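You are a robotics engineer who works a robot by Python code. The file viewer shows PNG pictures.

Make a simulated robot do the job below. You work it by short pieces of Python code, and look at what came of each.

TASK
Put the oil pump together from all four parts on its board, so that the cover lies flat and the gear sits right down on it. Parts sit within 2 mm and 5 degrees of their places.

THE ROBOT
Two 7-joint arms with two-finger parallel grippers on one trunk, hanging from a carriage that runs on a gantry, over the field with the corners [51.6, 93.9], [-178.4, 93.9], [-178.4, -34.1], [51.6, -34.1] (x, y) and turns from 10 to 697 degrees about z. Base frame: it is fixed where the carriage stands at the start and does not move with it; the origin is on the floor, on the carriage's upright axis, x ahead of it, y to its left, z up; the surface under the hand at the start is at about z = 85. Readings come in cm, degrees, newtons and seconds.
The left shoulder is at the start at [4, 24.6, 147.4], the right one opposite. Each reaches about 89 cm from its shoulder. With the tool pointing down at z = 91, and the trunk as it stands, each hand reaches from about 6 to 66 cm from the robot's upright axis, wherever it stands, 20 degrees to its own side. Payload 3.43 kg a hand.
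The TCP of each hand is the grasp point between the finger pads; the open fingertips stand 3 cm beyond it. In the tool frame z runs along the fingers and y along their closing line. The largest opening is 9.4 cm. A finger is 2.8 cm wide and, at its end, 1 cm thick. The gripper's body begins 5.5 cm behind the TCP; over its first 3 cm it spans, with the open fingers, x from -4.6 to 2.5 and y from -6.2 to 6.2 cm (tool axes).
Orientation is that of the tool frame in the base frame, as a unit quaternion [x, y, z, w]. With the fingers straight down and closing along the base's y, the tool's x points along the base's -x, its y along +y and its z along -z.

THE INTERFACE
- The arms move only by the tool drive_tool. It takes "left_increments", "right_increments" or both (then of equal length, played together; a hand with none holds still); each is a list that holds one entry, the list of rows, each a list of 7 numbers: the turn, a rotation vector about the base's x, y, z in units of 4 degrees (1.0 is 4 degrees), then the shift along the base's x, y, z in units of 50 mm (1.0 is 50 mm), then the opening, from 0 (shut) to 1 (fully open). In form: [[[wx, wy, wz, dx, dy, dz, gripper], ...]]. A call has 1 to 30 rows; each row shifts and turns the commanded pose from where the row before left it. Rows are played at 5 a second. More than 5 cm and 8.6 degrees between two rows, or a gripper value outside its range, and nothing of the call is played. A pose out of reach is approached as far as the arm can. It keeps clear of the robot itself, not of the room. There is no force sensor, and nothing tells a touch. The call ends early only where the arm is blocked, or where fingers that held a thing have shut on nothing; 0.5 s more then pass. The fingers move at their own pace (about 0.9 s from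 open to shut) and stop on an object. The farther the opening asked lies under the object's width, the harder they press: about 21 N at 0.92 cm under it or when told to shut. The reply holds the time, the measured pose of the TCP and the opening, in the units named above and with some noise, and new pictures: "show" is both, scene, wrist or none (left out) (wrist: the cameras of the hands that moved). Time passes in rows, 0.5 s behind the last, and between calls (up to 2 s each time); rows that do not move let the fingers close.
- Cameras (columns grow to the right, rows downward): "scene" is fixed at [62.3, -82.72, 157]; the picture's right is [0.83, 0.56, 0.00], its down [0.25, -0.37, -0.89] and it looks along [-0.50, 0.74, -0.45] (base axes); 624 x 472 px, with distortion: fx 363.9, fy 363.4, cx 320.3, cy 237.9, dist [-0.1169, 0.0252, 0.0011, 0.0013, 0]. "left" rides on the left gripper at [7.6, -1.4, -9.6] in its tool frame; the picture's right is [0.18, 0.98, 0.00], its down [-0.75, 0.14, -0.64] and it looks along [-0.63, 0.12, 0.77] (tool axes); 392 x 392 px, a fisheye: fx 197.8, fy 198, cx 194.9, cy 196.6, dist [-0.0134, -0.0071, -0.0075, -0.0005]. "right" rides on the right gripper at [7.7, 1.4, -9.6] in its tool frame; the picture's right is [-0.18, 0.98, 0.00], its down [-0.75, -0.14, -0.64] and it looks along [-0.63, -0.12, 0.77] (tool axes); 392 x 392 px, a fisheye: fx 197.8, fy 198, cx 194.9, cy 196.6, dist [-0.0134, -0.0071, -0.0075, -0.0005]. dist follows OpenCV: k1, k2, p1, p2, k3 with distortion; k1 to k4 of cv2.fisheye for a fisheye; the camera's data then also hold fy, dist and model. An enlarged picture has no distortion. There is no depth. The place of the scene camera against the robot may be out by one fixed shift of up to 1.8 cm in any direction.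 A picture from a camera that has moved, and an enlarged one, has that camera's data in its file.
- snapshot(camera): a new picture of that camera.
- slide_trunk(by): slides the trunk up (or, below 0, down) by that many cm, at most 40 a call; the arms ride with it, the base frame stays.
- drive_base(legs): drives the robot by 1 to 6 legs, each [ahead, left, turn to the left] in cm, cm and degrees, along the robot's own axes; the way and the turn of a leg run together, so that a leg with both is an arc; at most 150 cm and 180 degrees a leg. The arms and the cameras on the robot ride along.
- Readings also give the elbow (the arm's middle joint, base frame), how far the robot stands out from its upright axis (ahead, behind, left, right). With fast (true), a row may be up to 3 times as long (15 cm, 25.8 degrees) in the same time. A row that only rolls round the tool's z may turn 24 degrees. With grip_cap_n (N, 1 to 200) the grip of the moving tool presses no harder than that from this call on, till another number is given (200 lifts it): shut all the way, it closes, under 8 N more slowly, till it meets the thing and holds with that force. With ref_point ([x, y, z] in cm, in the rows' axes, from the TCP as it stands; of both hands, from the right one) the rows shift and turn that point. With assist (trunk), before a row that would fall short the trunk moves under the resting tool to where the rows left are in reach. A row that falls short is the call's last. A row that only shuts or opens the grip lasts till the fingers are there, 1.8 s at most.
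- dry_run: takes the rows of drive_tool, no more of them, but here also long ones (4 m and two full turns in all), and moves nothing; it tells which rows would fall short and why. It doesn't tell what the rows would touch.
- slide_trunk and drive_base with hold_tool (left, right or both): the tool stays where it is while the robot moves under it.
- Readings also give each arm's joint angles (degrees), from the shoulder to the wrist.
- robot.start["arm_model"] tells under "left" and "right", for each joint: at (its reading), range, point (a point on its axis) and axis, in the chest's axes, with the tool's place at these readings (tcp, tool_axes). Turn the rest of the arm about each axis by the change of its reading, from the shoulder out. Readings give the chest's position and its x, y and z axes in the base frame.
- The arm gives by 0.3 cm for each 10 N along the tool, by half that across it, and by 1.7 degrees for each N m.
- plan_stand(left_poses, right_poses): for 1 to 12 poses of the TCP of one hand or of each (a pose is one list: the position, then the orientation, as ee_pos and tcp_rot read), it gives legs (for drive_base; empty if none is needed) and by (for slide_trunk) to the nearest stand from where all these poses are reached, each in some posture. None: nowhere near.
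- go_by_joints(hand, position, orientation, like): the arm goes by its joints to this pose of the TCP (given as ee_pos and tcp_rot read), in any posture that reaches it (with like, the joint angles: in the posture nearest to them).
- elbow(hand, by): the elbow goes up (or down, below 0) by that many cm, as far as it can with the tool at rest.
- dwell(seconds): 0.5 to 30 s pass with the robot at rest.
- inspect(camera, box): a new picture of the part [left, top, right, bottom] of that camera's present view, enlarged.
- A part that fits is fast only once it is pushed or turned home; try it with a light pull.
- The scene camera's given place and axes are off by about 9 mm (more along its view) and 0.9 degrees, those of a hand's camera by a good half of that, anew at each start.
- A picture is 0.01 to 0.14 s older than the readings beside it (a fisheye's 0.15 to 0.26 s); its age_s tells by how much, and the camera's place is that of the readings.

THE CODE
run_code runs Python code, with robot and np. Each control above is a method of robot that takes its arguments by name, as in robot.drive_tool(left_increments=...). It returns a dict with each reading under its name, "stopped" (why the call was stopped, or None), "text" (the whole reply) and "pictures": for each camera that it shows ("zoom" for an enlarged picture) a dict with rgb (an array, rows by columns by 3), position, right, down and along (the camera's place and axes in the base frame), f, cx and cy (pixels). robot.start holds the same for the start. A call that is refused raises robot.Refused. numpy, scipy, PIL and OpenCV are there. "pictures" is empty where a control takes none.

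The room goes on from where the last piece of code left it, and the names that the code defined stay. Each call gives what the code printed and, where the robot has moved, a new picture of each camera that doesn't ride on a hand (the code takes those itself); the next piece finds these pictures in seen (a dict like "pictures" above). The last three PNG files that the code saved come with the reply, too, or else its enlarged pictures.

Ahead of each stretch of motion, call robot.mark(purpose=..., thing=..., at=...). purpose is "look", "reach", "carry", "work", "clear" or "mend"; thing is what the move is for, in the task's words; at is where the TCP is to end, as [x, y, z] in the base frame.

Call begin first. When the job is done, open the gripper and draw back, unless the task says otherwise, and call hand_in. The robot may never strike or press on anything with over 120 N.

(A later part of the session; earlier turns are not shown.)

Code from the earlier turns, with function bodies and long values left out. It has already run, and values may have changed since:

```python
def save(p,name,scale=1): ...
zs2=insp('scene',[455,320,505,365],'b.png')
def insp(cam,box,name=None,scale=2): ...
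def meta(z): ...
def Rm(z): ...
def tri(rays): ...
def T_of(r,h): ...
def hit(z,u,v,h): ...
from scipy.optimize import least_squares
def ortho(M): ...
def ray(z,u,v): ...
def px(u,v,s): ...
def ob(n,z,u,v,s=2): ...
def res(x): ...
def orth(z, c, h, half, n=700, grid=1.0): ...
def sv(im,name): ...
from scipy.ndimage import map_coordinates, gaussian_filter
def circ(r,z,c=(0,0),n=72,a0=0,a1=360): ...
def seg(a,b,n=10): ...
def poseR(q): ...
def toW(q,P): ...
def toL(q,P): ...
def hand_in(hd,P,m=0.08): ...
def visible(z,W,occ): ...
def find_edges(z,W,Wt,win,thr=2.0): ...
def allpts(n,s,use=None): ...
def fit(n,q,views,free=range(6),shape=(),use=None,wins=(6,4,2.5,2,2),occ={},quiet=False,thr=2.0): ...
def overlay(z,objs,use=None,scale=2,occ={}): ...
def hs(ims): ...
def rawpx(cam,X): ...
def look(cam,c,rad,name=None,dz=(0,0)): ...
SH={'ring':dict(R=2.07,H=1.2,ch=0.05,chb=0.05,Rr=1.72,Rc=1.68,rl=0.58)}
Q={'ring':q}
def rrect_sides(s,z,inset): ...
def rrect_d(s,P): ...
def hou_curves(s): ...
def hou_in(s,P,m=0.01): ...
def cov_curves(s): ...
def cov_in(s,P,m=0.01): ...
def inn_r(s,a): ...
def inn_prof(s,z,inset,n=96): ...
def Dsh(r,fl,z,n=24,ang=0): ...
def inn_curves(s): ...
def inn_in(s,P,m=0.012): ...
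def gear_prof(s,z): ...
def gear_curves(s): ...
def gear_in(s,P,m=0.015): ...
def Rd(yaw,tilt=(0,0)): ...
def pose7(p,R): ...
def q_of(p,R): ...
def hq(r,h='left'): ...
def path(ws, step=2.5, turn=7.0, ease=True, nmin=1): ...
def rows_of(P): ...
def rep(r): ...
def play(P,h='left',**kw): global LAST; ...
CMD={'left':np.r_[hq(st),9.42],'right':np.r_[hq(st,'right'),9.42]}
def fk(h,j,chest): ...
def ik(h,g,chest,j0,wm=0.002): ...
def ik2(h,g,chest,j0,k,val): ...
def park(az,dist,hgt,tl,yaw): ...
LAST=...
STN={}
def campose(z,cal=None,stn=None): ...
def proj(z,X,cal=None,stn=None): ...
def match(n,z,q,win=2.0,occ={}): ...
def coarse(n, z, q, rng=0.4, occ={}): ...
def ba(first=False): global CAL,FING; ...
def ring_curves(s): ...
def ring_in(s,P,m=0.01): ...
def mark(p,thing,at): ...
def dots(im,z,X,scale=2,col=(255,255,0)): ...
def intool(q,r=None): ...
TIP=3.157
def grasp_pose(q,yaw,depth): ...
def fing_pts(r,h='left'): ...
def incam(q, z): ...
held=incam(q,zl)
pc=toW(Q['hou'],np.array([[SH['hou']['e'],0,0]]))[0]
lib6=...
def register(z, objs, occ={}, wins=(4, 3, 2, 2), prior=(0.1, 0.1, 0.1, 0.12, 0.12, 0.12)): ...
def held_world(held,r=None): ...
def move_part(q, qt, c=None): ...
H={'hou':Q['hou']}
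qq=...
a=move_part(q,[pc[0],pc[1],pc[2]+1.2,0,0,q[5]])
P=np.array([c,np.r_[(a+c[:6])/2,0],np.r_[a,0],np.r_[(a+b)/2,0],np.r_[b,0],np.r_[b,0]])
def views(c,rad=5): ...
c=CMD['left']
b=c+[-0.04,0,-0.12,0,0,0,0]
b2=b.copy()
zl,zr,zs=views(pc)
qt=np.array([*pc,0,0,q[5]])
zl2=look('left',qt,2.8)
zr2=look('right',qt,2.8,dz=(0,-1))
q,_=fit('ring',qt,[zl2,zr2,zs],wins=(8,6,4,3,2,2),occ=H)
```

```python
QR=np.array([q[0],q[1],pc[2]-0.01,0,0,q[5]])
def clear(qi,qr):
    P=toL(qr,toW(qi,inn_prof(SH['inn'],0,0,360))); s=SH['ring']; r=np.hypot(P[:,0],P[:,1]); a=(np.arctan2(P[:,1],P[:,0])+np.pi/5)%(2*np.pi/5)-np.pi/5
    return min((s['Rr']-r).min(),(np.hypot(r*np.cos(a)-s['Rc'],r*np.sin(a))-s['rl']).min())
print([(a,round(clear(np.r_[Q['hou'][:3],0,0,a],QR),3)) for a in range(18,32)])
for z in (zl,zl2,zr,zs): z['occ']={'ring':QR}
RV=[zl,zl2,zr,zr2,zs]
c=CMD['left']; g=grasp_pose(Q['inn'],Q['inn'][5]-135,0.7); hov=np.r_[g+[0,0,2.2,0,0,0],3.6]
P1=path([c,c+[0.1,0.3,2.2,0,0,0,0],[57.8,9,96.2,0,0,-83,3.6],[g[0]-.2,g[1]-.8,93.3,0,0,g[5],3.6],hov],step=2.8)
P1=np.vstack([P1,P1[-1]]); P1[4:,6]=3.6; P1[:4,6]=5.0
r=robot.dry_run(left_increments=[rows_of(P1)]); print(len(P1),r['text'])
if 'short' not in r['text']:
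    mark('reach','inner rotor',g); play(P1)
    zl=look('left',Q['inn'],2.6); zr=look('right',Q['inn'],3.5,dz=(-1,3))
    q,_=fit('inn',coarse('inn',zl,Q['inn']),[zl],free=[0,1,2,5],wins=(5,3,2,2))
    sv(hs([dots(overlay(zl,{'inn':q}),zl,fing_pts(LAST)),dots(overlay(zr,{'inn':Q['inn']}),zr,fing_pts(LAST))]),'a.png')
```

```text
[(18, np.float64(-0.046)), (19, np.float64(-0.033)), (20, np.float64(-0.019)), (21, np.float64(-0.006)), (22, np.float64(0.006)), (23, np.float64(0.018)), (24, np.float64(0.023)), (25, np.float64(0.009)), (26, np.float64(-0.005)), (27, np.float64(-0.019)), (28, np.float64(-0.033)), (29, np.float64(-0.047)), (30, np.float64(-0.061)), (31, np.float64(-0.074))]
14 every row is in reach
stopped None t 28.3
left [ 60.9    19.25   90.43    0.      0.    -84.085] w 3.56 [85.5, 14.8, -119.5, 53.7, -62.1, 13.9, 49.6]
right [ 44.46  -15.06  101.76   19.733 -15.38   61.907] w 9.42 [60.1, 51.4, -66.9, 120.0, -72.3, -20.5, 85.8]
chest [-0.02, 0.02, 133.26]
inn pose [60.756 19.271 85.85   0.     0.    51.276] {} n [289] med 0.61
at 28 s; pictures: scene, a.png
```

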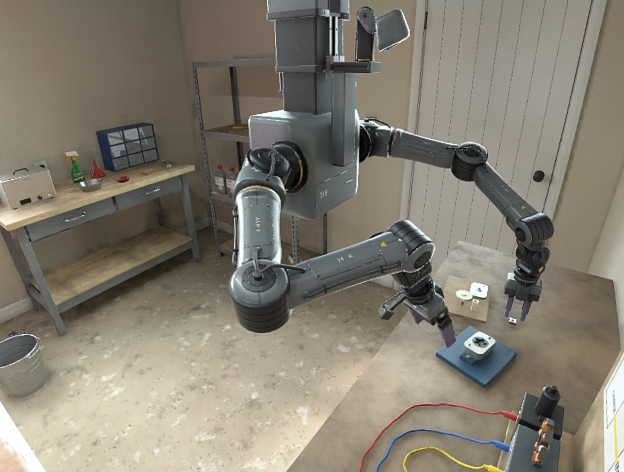

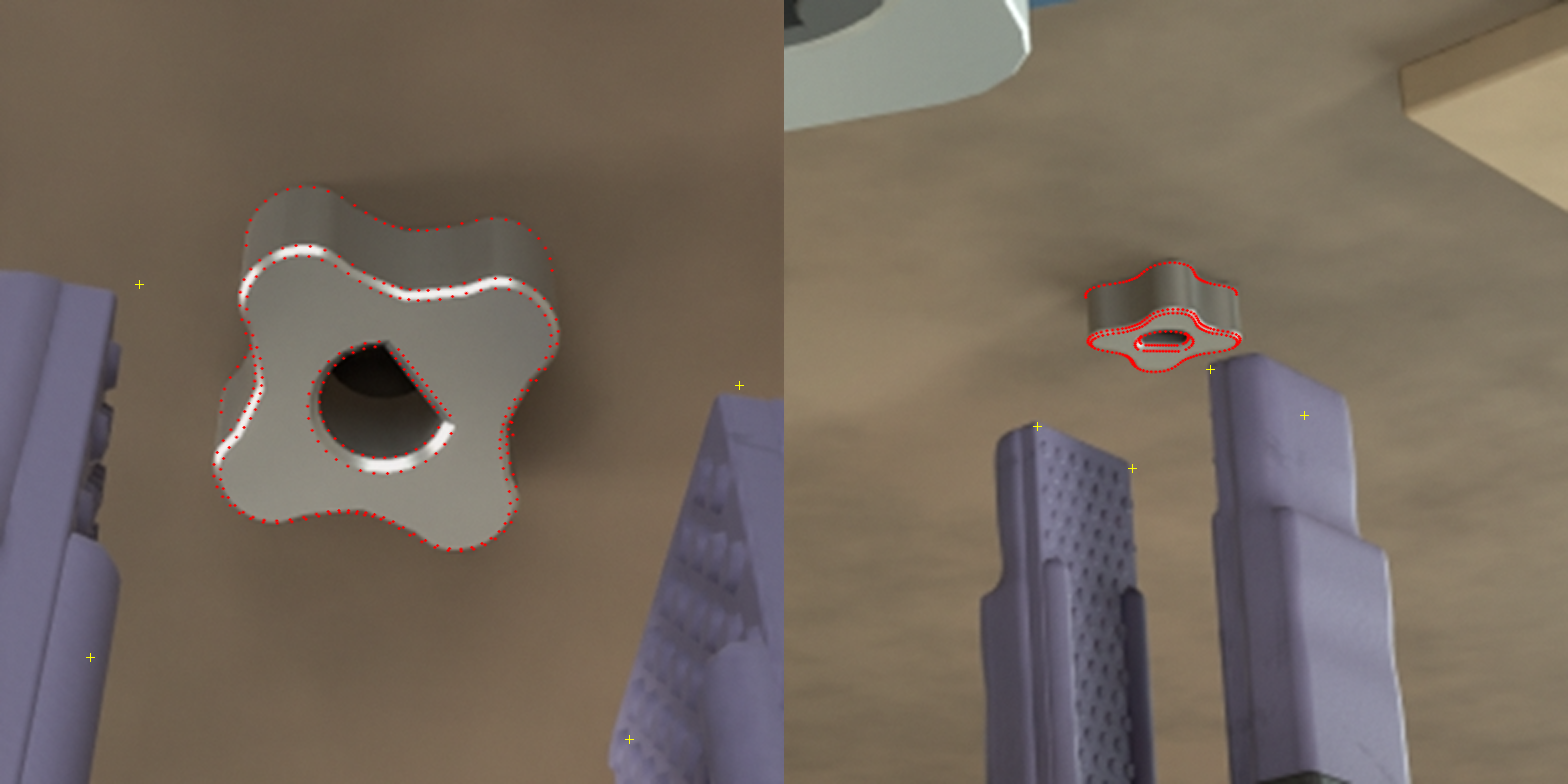

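```python
SH['inn']['r4']=0.0
def inn_r(s,a): return s['r0']+s['r1']*np.cos(4*a)+s['r2']*np.cos(8*a)+s['r3']*np.cos(12*a)+s['r4']*np.cos(16*a)
q[2]=85.82
for i in range(2): q,SH['inn']=fit('inn',q,[zl],free=[0,1,5],shape=['r0','r1','r2','r3','r4','ch','H','rh','fl','chh','da'],wins=(4,3,2,2))
def tipxy(z,u,v):
    p,d=ray(z,*px(u,v,2)); a=incam(np.r_[p,0,0,0],z)[:3]; b=incam(np.r_[p+d,0,0,0],z)[:3]; return a+(b-a)*(-TIP-a[2])/(b[2]-a[2])
print([tipxy(zl,*uv) for uv in((117,292),(718,394),(607,752))]); hi=incam(q,zl); print('in hand',hi)
print([(a,round(float(clear(np.r_[Q['hou'][:3],0,0,a],QR)),3)) for a in range(20,29)])
sv(overlay(zl,{'inn':q}),'a.png')
```

```text
<string>:41: RuntimeWarning: invalid value encountered in arccos
<string>:41: RuntimeWarning: invalid value encountered in sqrt
inn pose [60.763 19.261 85.82   0.     0.    51.253] {'r0': 1.112, 'r1': 0.245, 'r2': 0.012, 'r3': -0.014, 'r4': -0.012, 'ch': 0.044, 'H': 0.995, 'rh': 0.444, 'fl': 0.265, 'chh': 0.064, 'da': 0.102} n [294] med 0.22
inn pose [60.763 19.261 85.82   0.     0.    51.257] {'r0': 1.112, 'r1': 0.245, 'r2': 0.012, 'r3': -0.013, 'r4': -0.012, 'ch': 0.044, 'H': 0.995, 'rh': 0.444, 'fl': 0.265, 'chh': 0.064, 'da': 0.093} n [294] med 0.22
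[array([-1.383, -1.912, -3.157]), array([-1.374,  1.808, -3.157]), array([ 1.454,  1.794, -3.157])]
in hand [ -0.054  -0.063  -4.678   0.017   0.141 135.281]
[(20, -0.009), (21, 0.0), (22, 0.009), (23, 0.017), (24, 0.019), (25, 0.013), (26, 0.004), (27, -0.011), (28, -0.026)]
at 28 s; pictures: a.png
```

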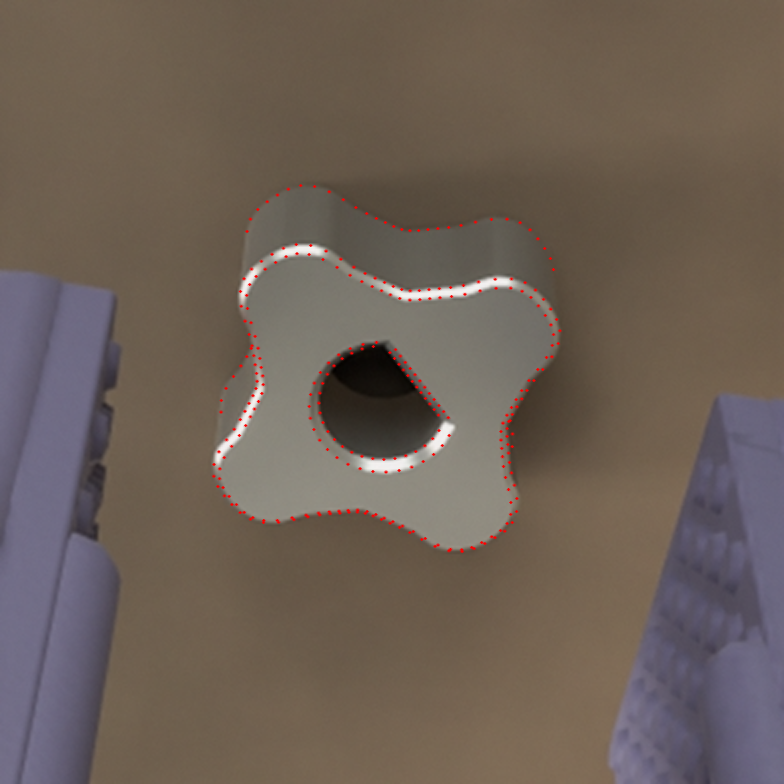

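```python
def hand_for(hi,want,c=None,level=True):
    c=CMD['left'] if c is None else c
    pw=toW(c,np.array([hi[:3]]))[0]; o=np.array(c[:6],float); o[5]+=(hi[5]-want[3]+180)%360-180
    o[:3]=pw-poseR(o)@np.array(want[:3]); return o
c=CMD['left']; g=hand_for(hi,[0.04,-0.055,-2.46,135]); print(g)
P=path([c,np.r_[g,3.6]],step=0.7); P=np.vstack([P,P[-1],np.r_[g,0]])
mark('reach','inner rotor',g); play(P,grip_cap_n=12)
zl=look('left',q,2.4); zr=look('right',q,3.5,dz=(-1,2)); zs=look('scene',q,3.5,dz=(-1,2))
q,_=fit('inn',coarse('inn',zl,q),[zl],wins=(5,3,2,2)); held=incam(q,zl); print(held)
sv(hs([overlay(zl,{'inn':q}),overlay(zr,{})]),'a.png'); sv(zs['rgb'],'b.png')
```

```text
[ 60.851  19.258  88.24    0.      0.    -83.661]
stopped None t 30.5
left [ 61.04   19.31   88.3    -0.085   0.076 -83.514] w 2.15 [82.9, 13.1, -120.1, 49.6, -60.6, 14.3, 48.7]
right [ 44.45  -15.08  101.75   19.733 -15.38   61.907] w 9.42 [60.1, 51.4, -66.9, 120.0, -72.3, -20.5, 85.8]
chest [-0.03, 0.01, 133.26]
inn pose [60.93  19.192 85.918  0.266 -0.594 51.495] {} n [213] med 0.21
[  0.041  -0.054  -2.498   0.699   0.334 134.98 ]
at 31 s; pictures: scene, a.png, b.png
```

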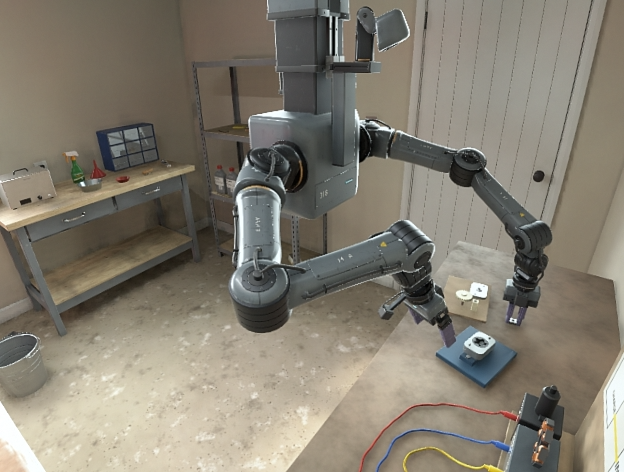

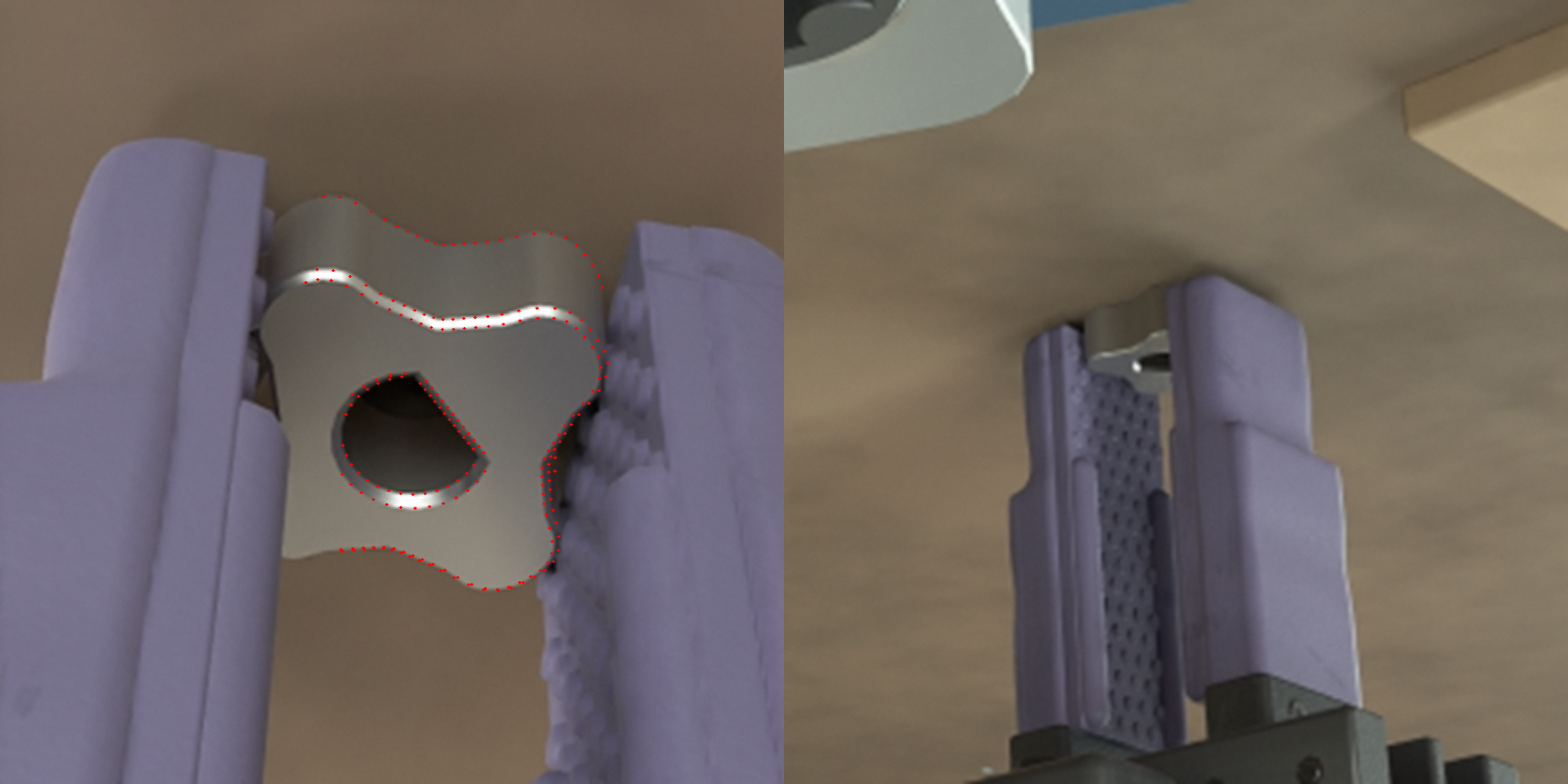

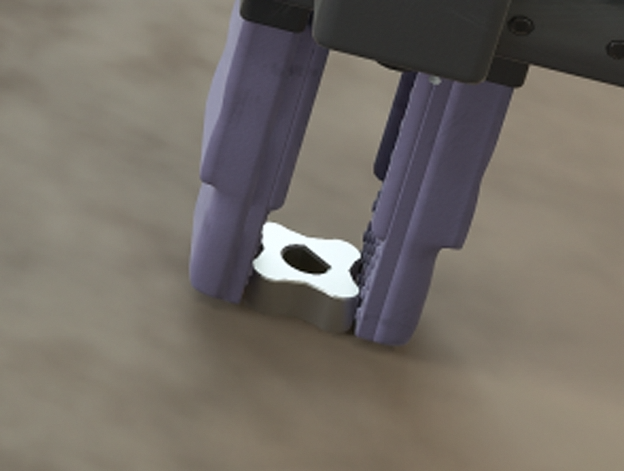

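```python
c=CMD['left']; sh=Q['hou'][:3]; yaw=23.8-135
e=np.r_[sh+[0,0,1.45]-poseR([0,0,0,0,0,yaw])@held[:3],0,0,yaw,0]
up=c+[0,0,.9,0,0,0,0]
P=np.vstack([c,c+[0,0,.15,0,0,0,0],c+[0,0,.45,0,0,0,0],path([up,c+[-.1,-.4,3.5,0,0,-1,0],[58.5,11,96.3,0,0,-96,0],[e[0]+.4,e[1]+1.4,96.4,0,0,yaw+1,0],e+[0,0,1.2,0,0,0,0],e],step=2.1),e])
r=robot.dry_run(left_increments=[rows_of(P)]); print(len(P),r['text'])
HR={'hou':Q['hou'],'ring':QR}
def measure(n,q0,fixed,rad,free=range(6),dz=(0,-1)):
    global zl,zr,zs,zl2,zr2,zs2
    zl,zr,zs=views(pc)
    for z in(zl,zr,zs): register(z,fixed,{n:q0},wins=(7,5,3,2,2))
    zl2=look('left',q0,rad,dz=dz); zr2=look('right',q0,rad+.5,dz=dz); zs2=look('scene',q0,rad+1,dz=dz)
    q=coarse(n,zl2,q0,0.25,fixed)
    q,_=fit(n,q,[zl2,zr2,zs2],free=[0,1,2,5],wins=(8,6,4,3),occ=fixed,quiet=True)
    for vs in([zl2],[zr2],[zl2,zr2],[zl2,zs2],[zl2,zr2,zs2]): qq,_=fit(n,q,vs,free=free,wins=(3,2,2),occ=fixed)
    print('offset',qq[:3]-sh,'held',incam(qq,zl2))
    sv(hs([overlay(z,{n:qq,**fixed}) for z in(zl2,zr2)]),'a.png'); sv(overlay(zs2,{n:qq,**fixed}),'b.png'); return qq
if 'short' not in r['text']:
    mark('carry','inner rotor',e-[0,0,.7,0,0,0,0]); play(P)
    if not LAST['stopped']: q=measure('inn',held_world(held),HR,2.3)
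```

```text
21 every row is in reach
stopped None t 34.7
left [  54.75    -1.59    94.05     0.035   -0.254 -111.03 ] w 2.15 [89.3, -4.8, -118.2, 58.8, -65.0, 13.5, 45.9]
right [ 44.44  -15.08  101.75   19.733 -15.38   61.907] w 9.42 [60.0, 51.3, -67.0, 120.0, -72.2, -20.6, 85.7]
chest [-0.05, -0.08, 133.32]
reg ('left', 34.7) [ 0.013  0.256 -0.199 -0.083 -0.016 -0.007] 244 0.16
reg ('right', 34.7) [ 0.006  0.057 -0.031 -0.036 -0.013  0.053] 307 0.18
reg ('scene', 34.7) [-0.021 -0.013 -0.047  0.008  0.005  0.014] 243 0.26
inn pose [54.628 -1.647 91.925  0.02  -0.948 23.958] {} n [218] med 0.22
inn pose [54.605 -1.873 91.735 -0.393 -1.467 22.448] {} n [61] med 0.76
inn pose [54.606 -1.786 91.71  -1.433 -1.319 24.308] {} n [208, 55] med 0.5
inn pose [54.624 -1.793 91.697 -0.668 -1.192 24.124] {} n [204, 174] med 0.5
inn pose [54.624 -1.793 91.697 -0.717 -1.223 24.139] {} n [204, 56, 174] med 0.54
offset [-0.083 -0.303  1.692] held [  0.186  -0.011  -2.743   1.248  -0.094 135.161]
at 35 s; pictures: scene, a.png, b.png
```

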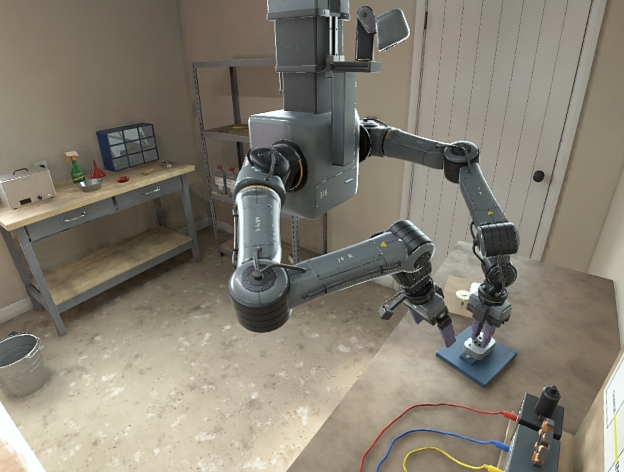

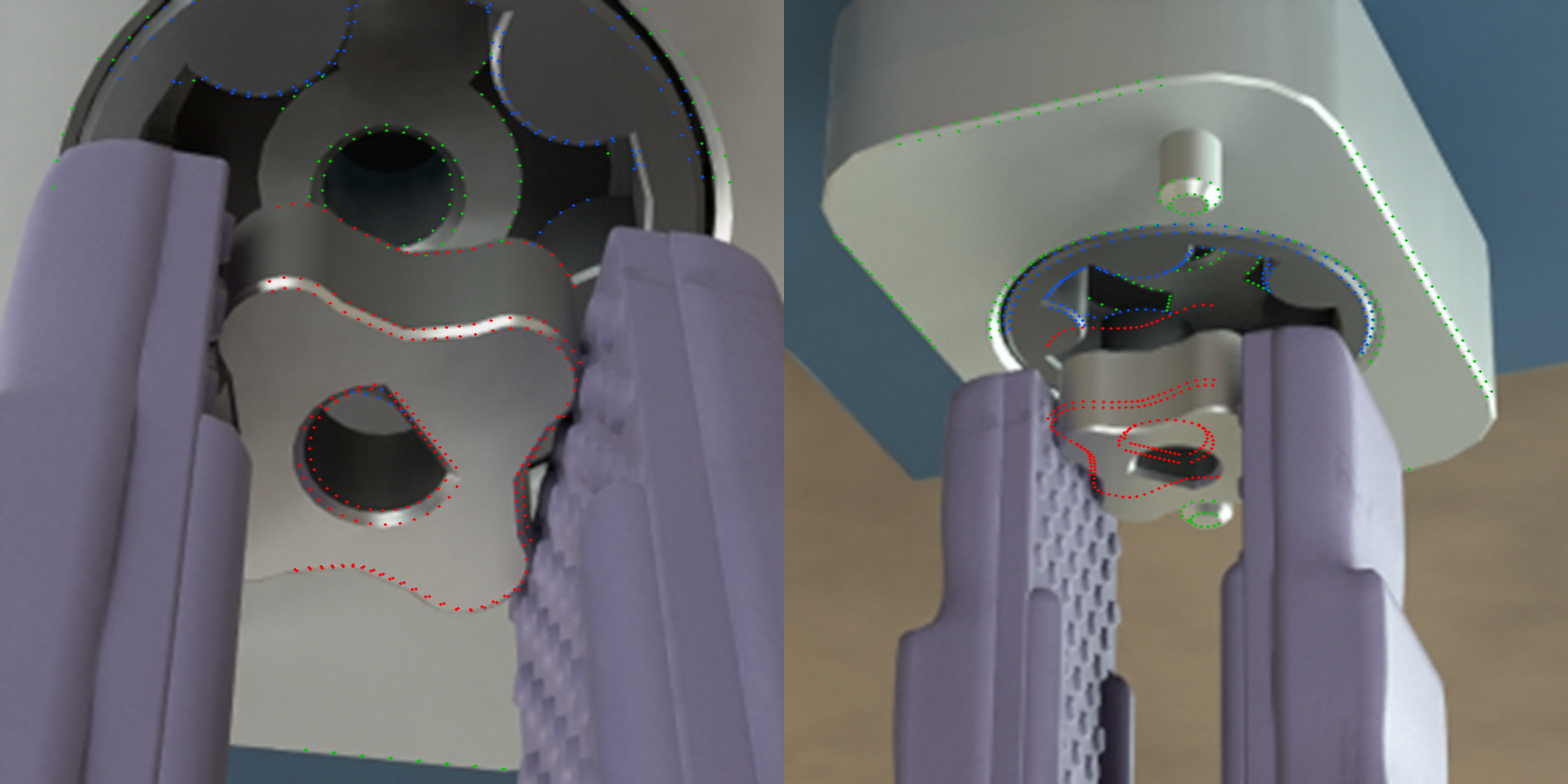

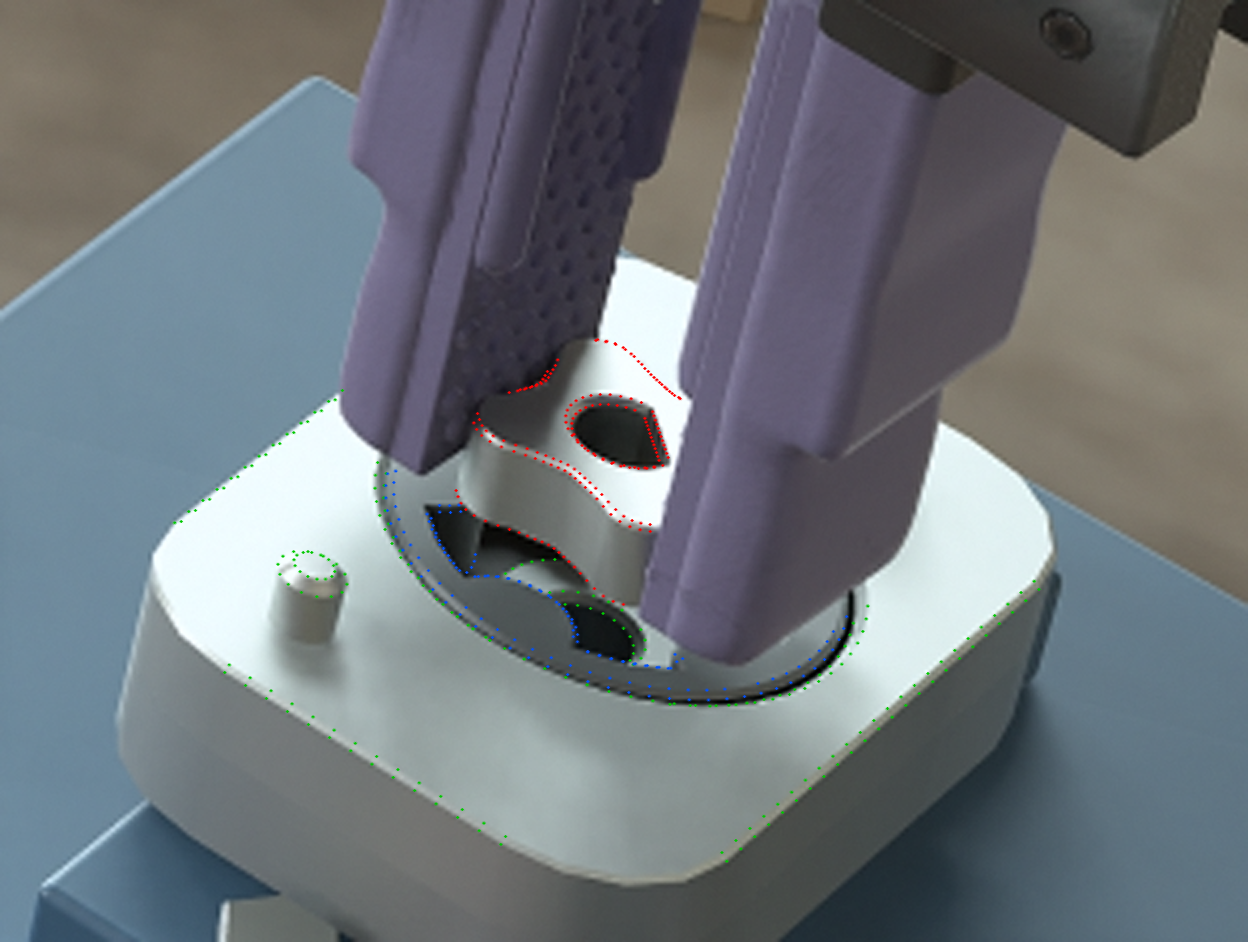

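```python
def settle(s=0.5):
    global LAST
    LAST=robot.dwell(seconds=s); print('t',LAST['time_s'],hq(LAST),LAST['left_width'],'cmd',CMD['left'])
settle(0.6); q=measure('inn',held_world(held),HR,2.3)
```

```text
t 35.3 [  54.76    -1.58    94.07     0.035   -0.254 -111.03 ] 2.15 cmd [  54.773   -1.471   93.954    0.       0.    -111.2      0.   ]
reg ('left', 35.3) [ 0.001  0.054  0.104 -0.046  0.004 -0.027] 253 0.17
reg ('right', 35.3) [ 0.005  0.058 -0.041 -0.033 -0.02   0.04 ] 305 0.18
reg ('scene', 35.3) [-0.015 -0.015 -0.045  0.009  0.004  0.02 ] 247 0.26
inn pose [54.631 -1.664 91.57   0.046 -0.968 24.014] {} n [210] med 0.22
inn pose [54.424 -1.887 91.762 -0.432 -0.408 23.966] {} n [174] med 0.24
inn pose [54.632 -1.652 91.588  0.064 -0.701 23.947] {} n [210, 175] med 0.26
inn pose [54.634 -1.65  91.592 -0.055 -1.04  24.048] {} n [210, 157] med 0.21
inn pose [54.633 -1.65  91.59  -0.088 -0.84  24.022] {} n [211, 175, 158] med 0.26
offset [-0.074 -0.161  1.584] held [  0.039  -0.063  -2.504   0.638   0.319 135.005]
at 35 s; pictures: scene, a.png, b.png
```

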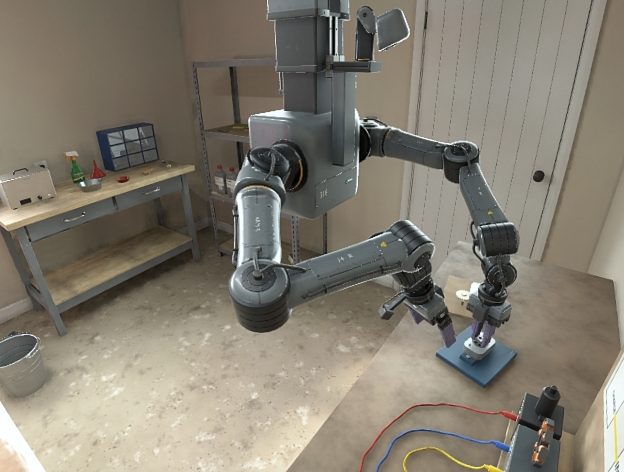

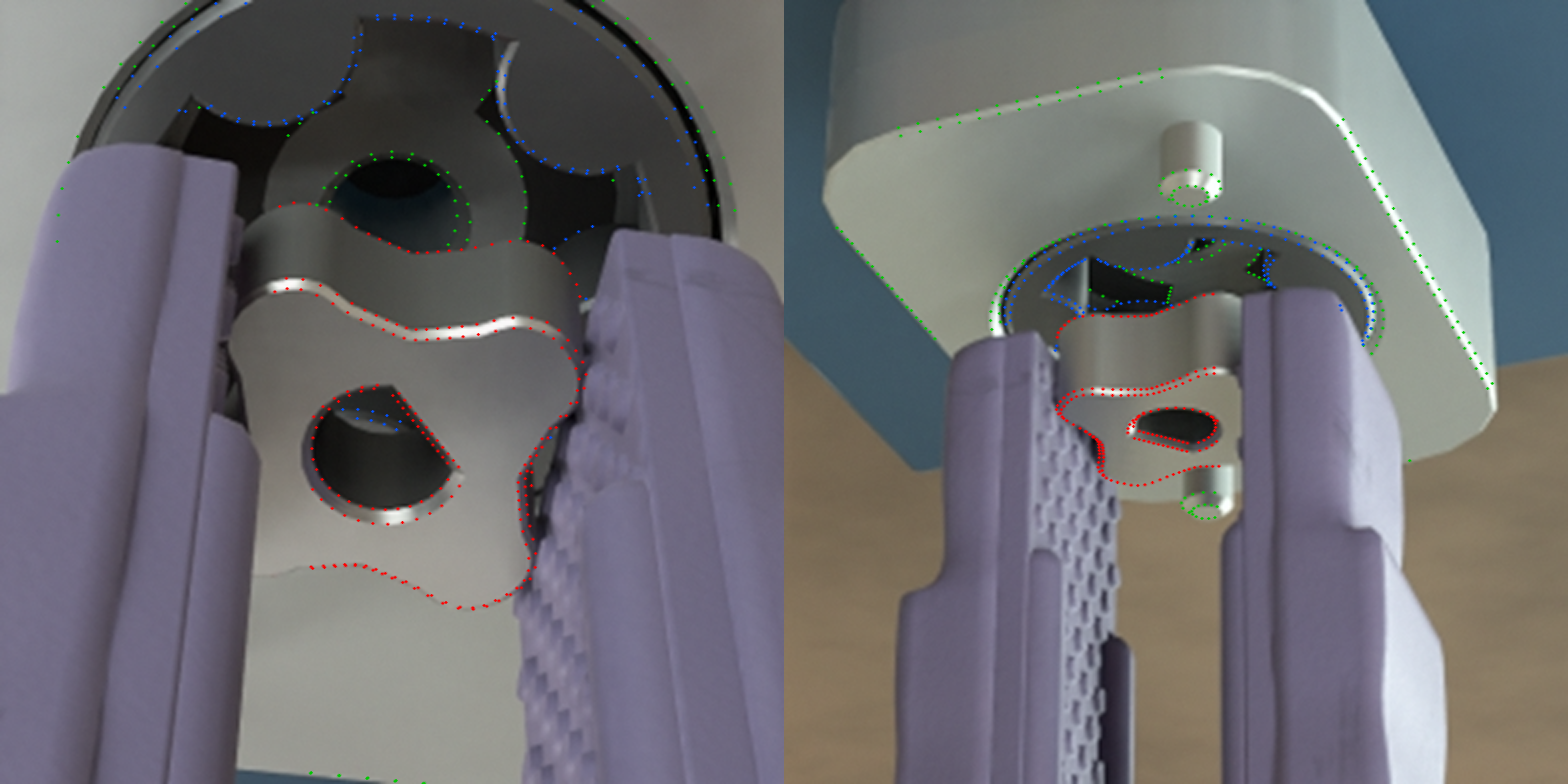

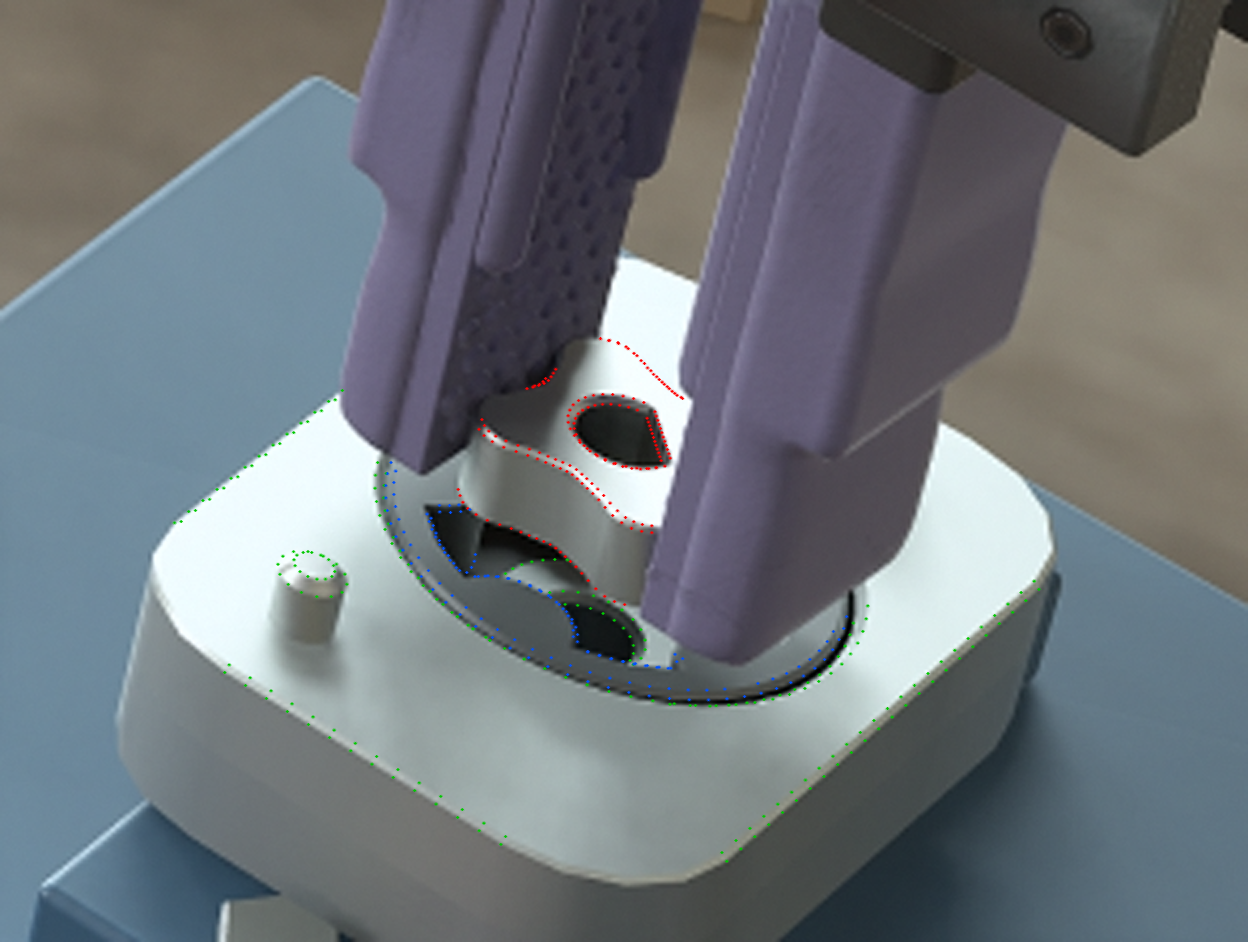

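```python
c=CMD['left']; qt=np.r_[sh+[-0.015,0,1.17],0,0,24.3]; a=move_part(q,qt)
mark('carry','inner rotor',a-[0,0,.45,0,0,0]); play(np.array([c,np.r_[(a+c[:6])/2,0],np.r_[a,0]])); settle()
q=measure('inn',qt,HR,2.3); print('clear',clear(np.r_[q[:3],0,0,q[5]],QR))
```

```text
stopped None t 35.9
left [  55.01    -1.42    93.55    -0.071    0.507 -110.936] w 2.15 [88.7, -5.6, -118.9, 56.6, -65.1, 14.7, 44.6]
right [ 44.44  -15.08  101.74   19.733 -15.38   61.907] w 9.42 [60.0, 51.4, -67.0, 120.0, -72.2, -20.6, 85.7]
chest [-0.06, -0.08, 133.32]
t 36.4 [  54.99    -1.43    93.55    -0.071    0.507 -110.936] 2.15 cmd [  54.866   -1.313   93.537    0.084    0.84  -110.922    0.   ]
reg ('left', 36.4) [ 0.036 -0.025  0.167 -0.014 -0.013  0.034] 158 0.39
reg ('right', 36.4) [ 0.002  0.043 -0.032 -0.063 -0.024  0.055] 245 0.17
reg ('scene', 36.4) [-0.016 -0.018 -0.026  0.005  0.009  0.022] 194 0.3
inn pose [54.845 -1.471 91.031  0.191  0.032 23.911] {} n [219] med 0.22
inn pose [54.748 -1.624 91.213 -0.118  0.32  24.285] {} n [174] med 0.21
inn pose [54.853 -1.436 91.09   0.221 -0.343 24.023] {} n [214, 167] med 0.4
inn pose [54.847 -1.449 91.065  0.169  0.176 23.891] {} n [218, 172] med 0.3
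inn pose [54.848 -1.447 91.07   0.05  -0.242 24.021] {} n [218, 169, 172] med 0.47
offset [0.141 0.043 1.065] held [  0.02   -0.069  -2.467   0.743   0.307 134.98 ]
clear -0.1070073270294456
at 36 s; pictures: scene, a.png, b.png
```

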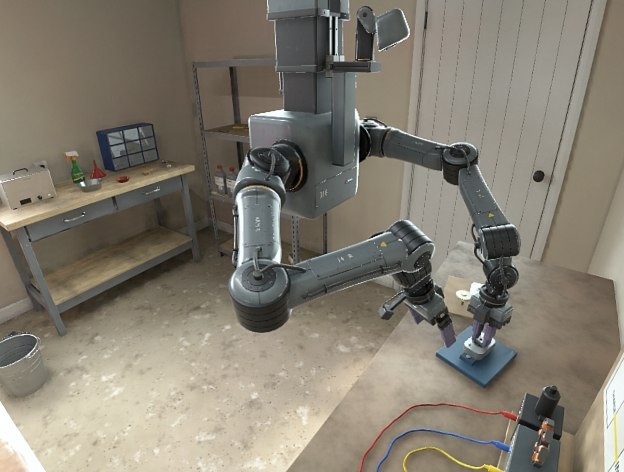

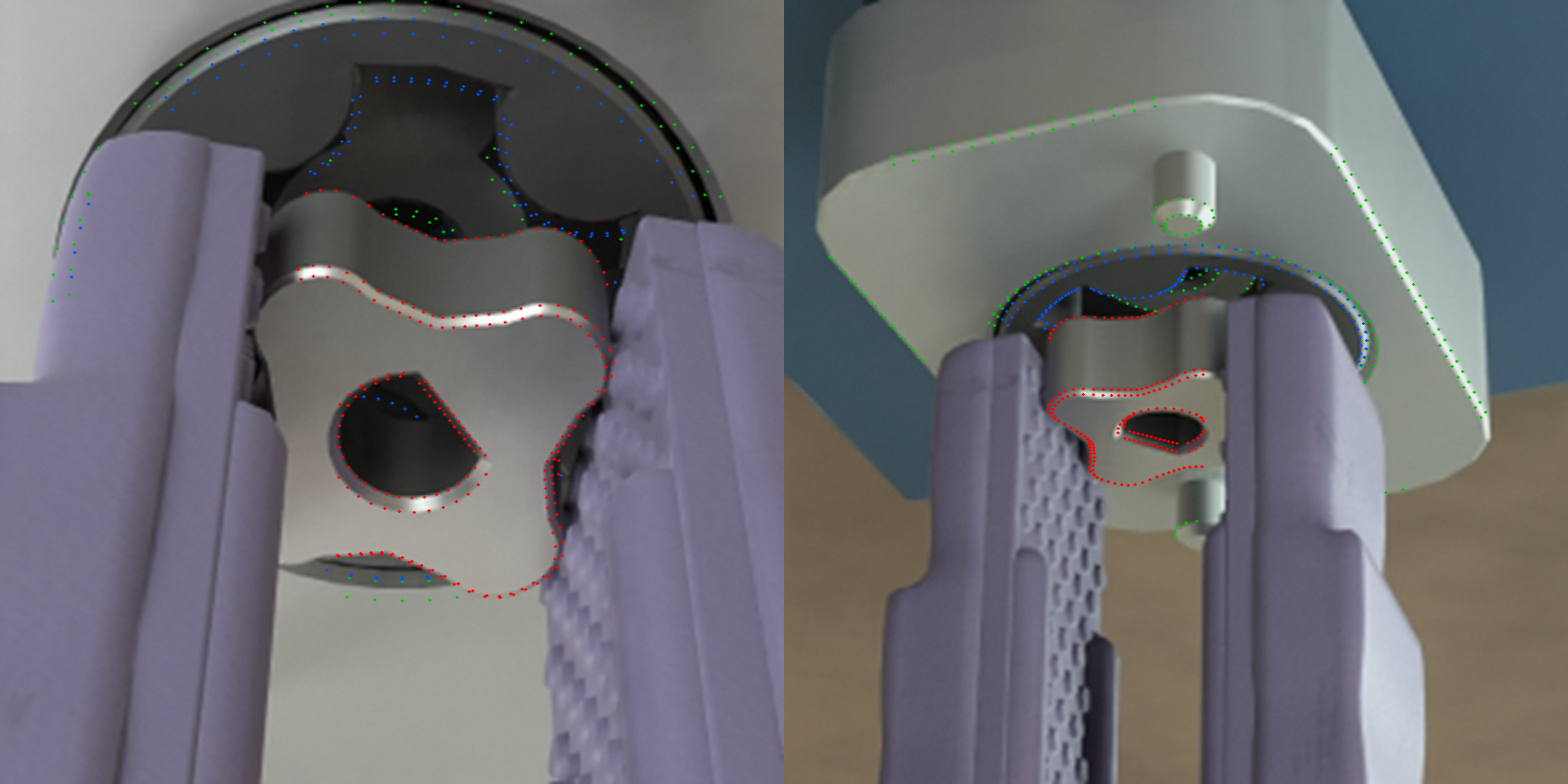

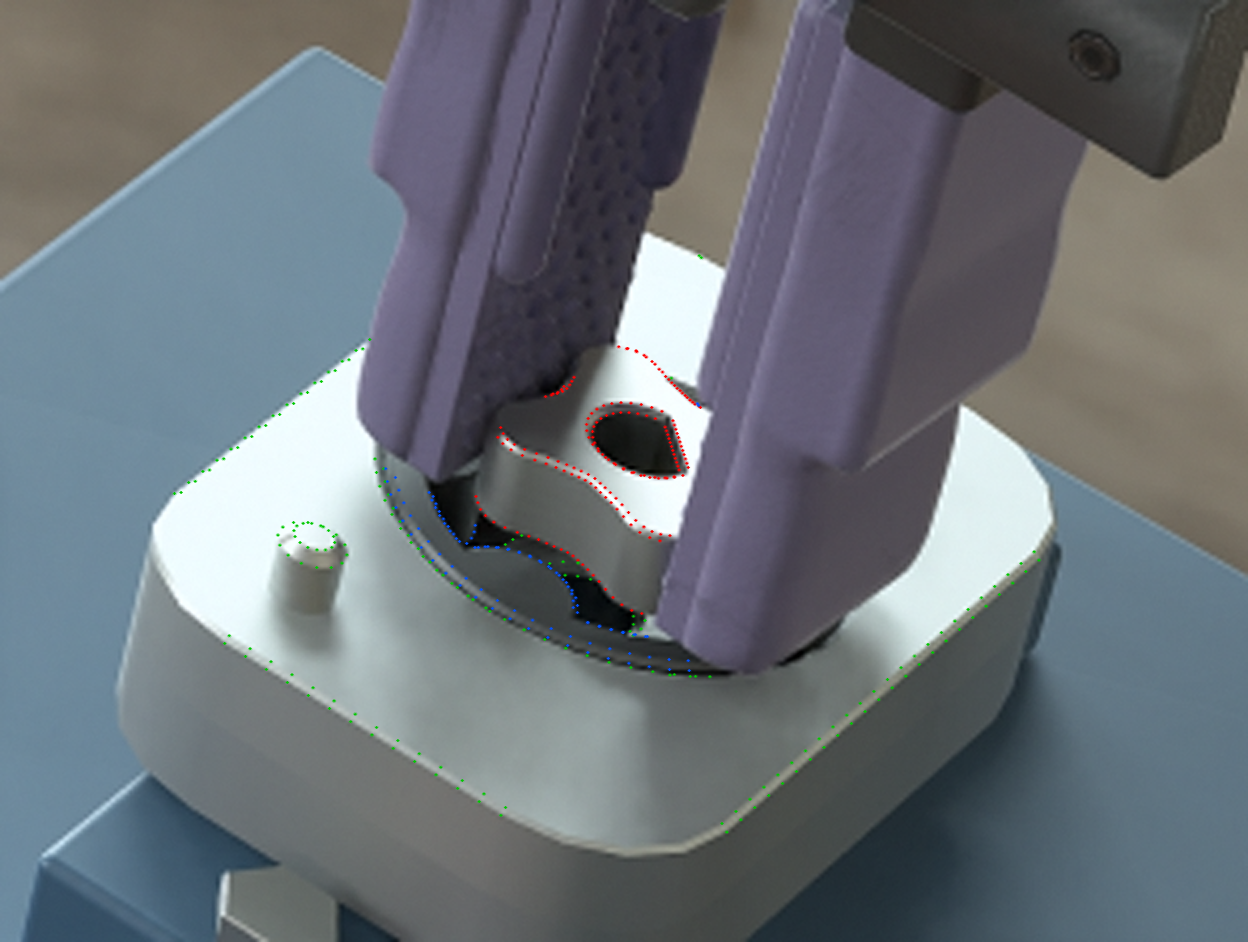

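```python
_reg=register
def register(z,objs,occ={},wins=(4,3,2,2),prior=(.15,.15,.15,.12,.12,.12)):
    key=(z['cam'],z['t']); STN[key]=np.zeros(6)
    if z['cam']=='left':
        if '_g' not in z: z['_g']=gaussian_filter(z['rgb'].astype(float),(0.6,0.6,0))
        gy,gx=np.gradient(gaussian_filter(z['_g'],(.5,.5,0)),axis=(0,1)); Ws=[];Ts=[]
        for n,qq in objs.items():
            P=allpts(n,SH[n]); W=toW(qq,P); ok=visible(z,W,{**objs,**occ}); Ws.append(W[ok]); Ts.append(P[ok,3:]@poseR(qq).T)
        W=np.vstack(Ws); t=proj(z,W+.01*np.vstack(Ts))-proj(z,W); t/=np.linalg.norm(t,axis=1)[:,None]; best=(-1,None); Hh,Wd=gx.shape[:2]
        p,R=campose(z); Y=(W-p)@R
        for dz in np.arange(-.4,.41,.1):
            for dx in np.arange(-.35,.36,.025):
                for dy in np.arange(-.35,.36,.025):
                    u=np.clip(np.round((Y[:,0]-dx)/(Y[:,2]-dz)*z['f']+z['cx']).astype(int),0,Wd-1); v=np.clip(np.round((Y[:,1]-dy)/(Y[:,2]-dz)*z['f']+z['cy']).astype(int),0,Hh-1)
                    sc=np.sqrt(np.linalg.norm(gy[v,u]*t[:,:1]-gx[v,u]*t[:,1:],axis=1)).sum()
                    if sc>best[0]: best=(sc,[dx,dy,dz,0,0,0])
        STN[key]=np.array(best[1]); wins=(3,2,2,2)
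    _reg(z,objs,occ,wins,prior)
q=measure('inn',q,HR,2.3); print('clear',clear(np.r_[q[:3],0,0,q[5]],QR))
from scipy.optimize import minimize
o=minimize(lambda x:-clear(np.r_[sh[0]+x[0],sh[1]+x[1],90,0,0,24],QR),[-.02,0.01],method='Nelder-Mead',options=dict(initial_simplex=[[0,0],[-.03,0],[0,.03]])); print(o.x,-o.fun)
```

```text
reg ('left', 36.4) [ 0.046  0.064  0.127 -0.035  0.01  -0.005] 227 0.2
reg ('right', 36.4) [ 0.002  0.047 -0.039 -0.058 -0.025  0.063] 247 0.17
reg ('scene', 36.4) [-0.03  -0.032 -0.043 -0.001  0.011  0.017] 195 0.29
inn pose [54.853 -1.52  91.123  0.189  0.085 23.889] {} n [216] med 0.19
inn pose [54.823 -1.53  91.146 -0.068  0.113 24.115] {} n [172] med 0.2
inn pose [54.853 -1.515 91.13   0.176  0.197 23.878] {} n [218, 172] med 0.25
inn pose [54.852 -1.52  91.122  0.075  0.132 23.91 ] {} n [218, 177] med 0.25
inn pose [54.851 -1.518 91.125  0.053  0.061 23.956] {} n [220, 175, 176] med 0.3
offset [ 0.144 -0.028  1.12 ] held [  0.041  -0.064  -2.504   0.463   0.224 134.871]
clear -0.10897531403023397
[-0.015  0.009] 0.02208839230634685
at 36 s; pictures: a.png, b.png
```

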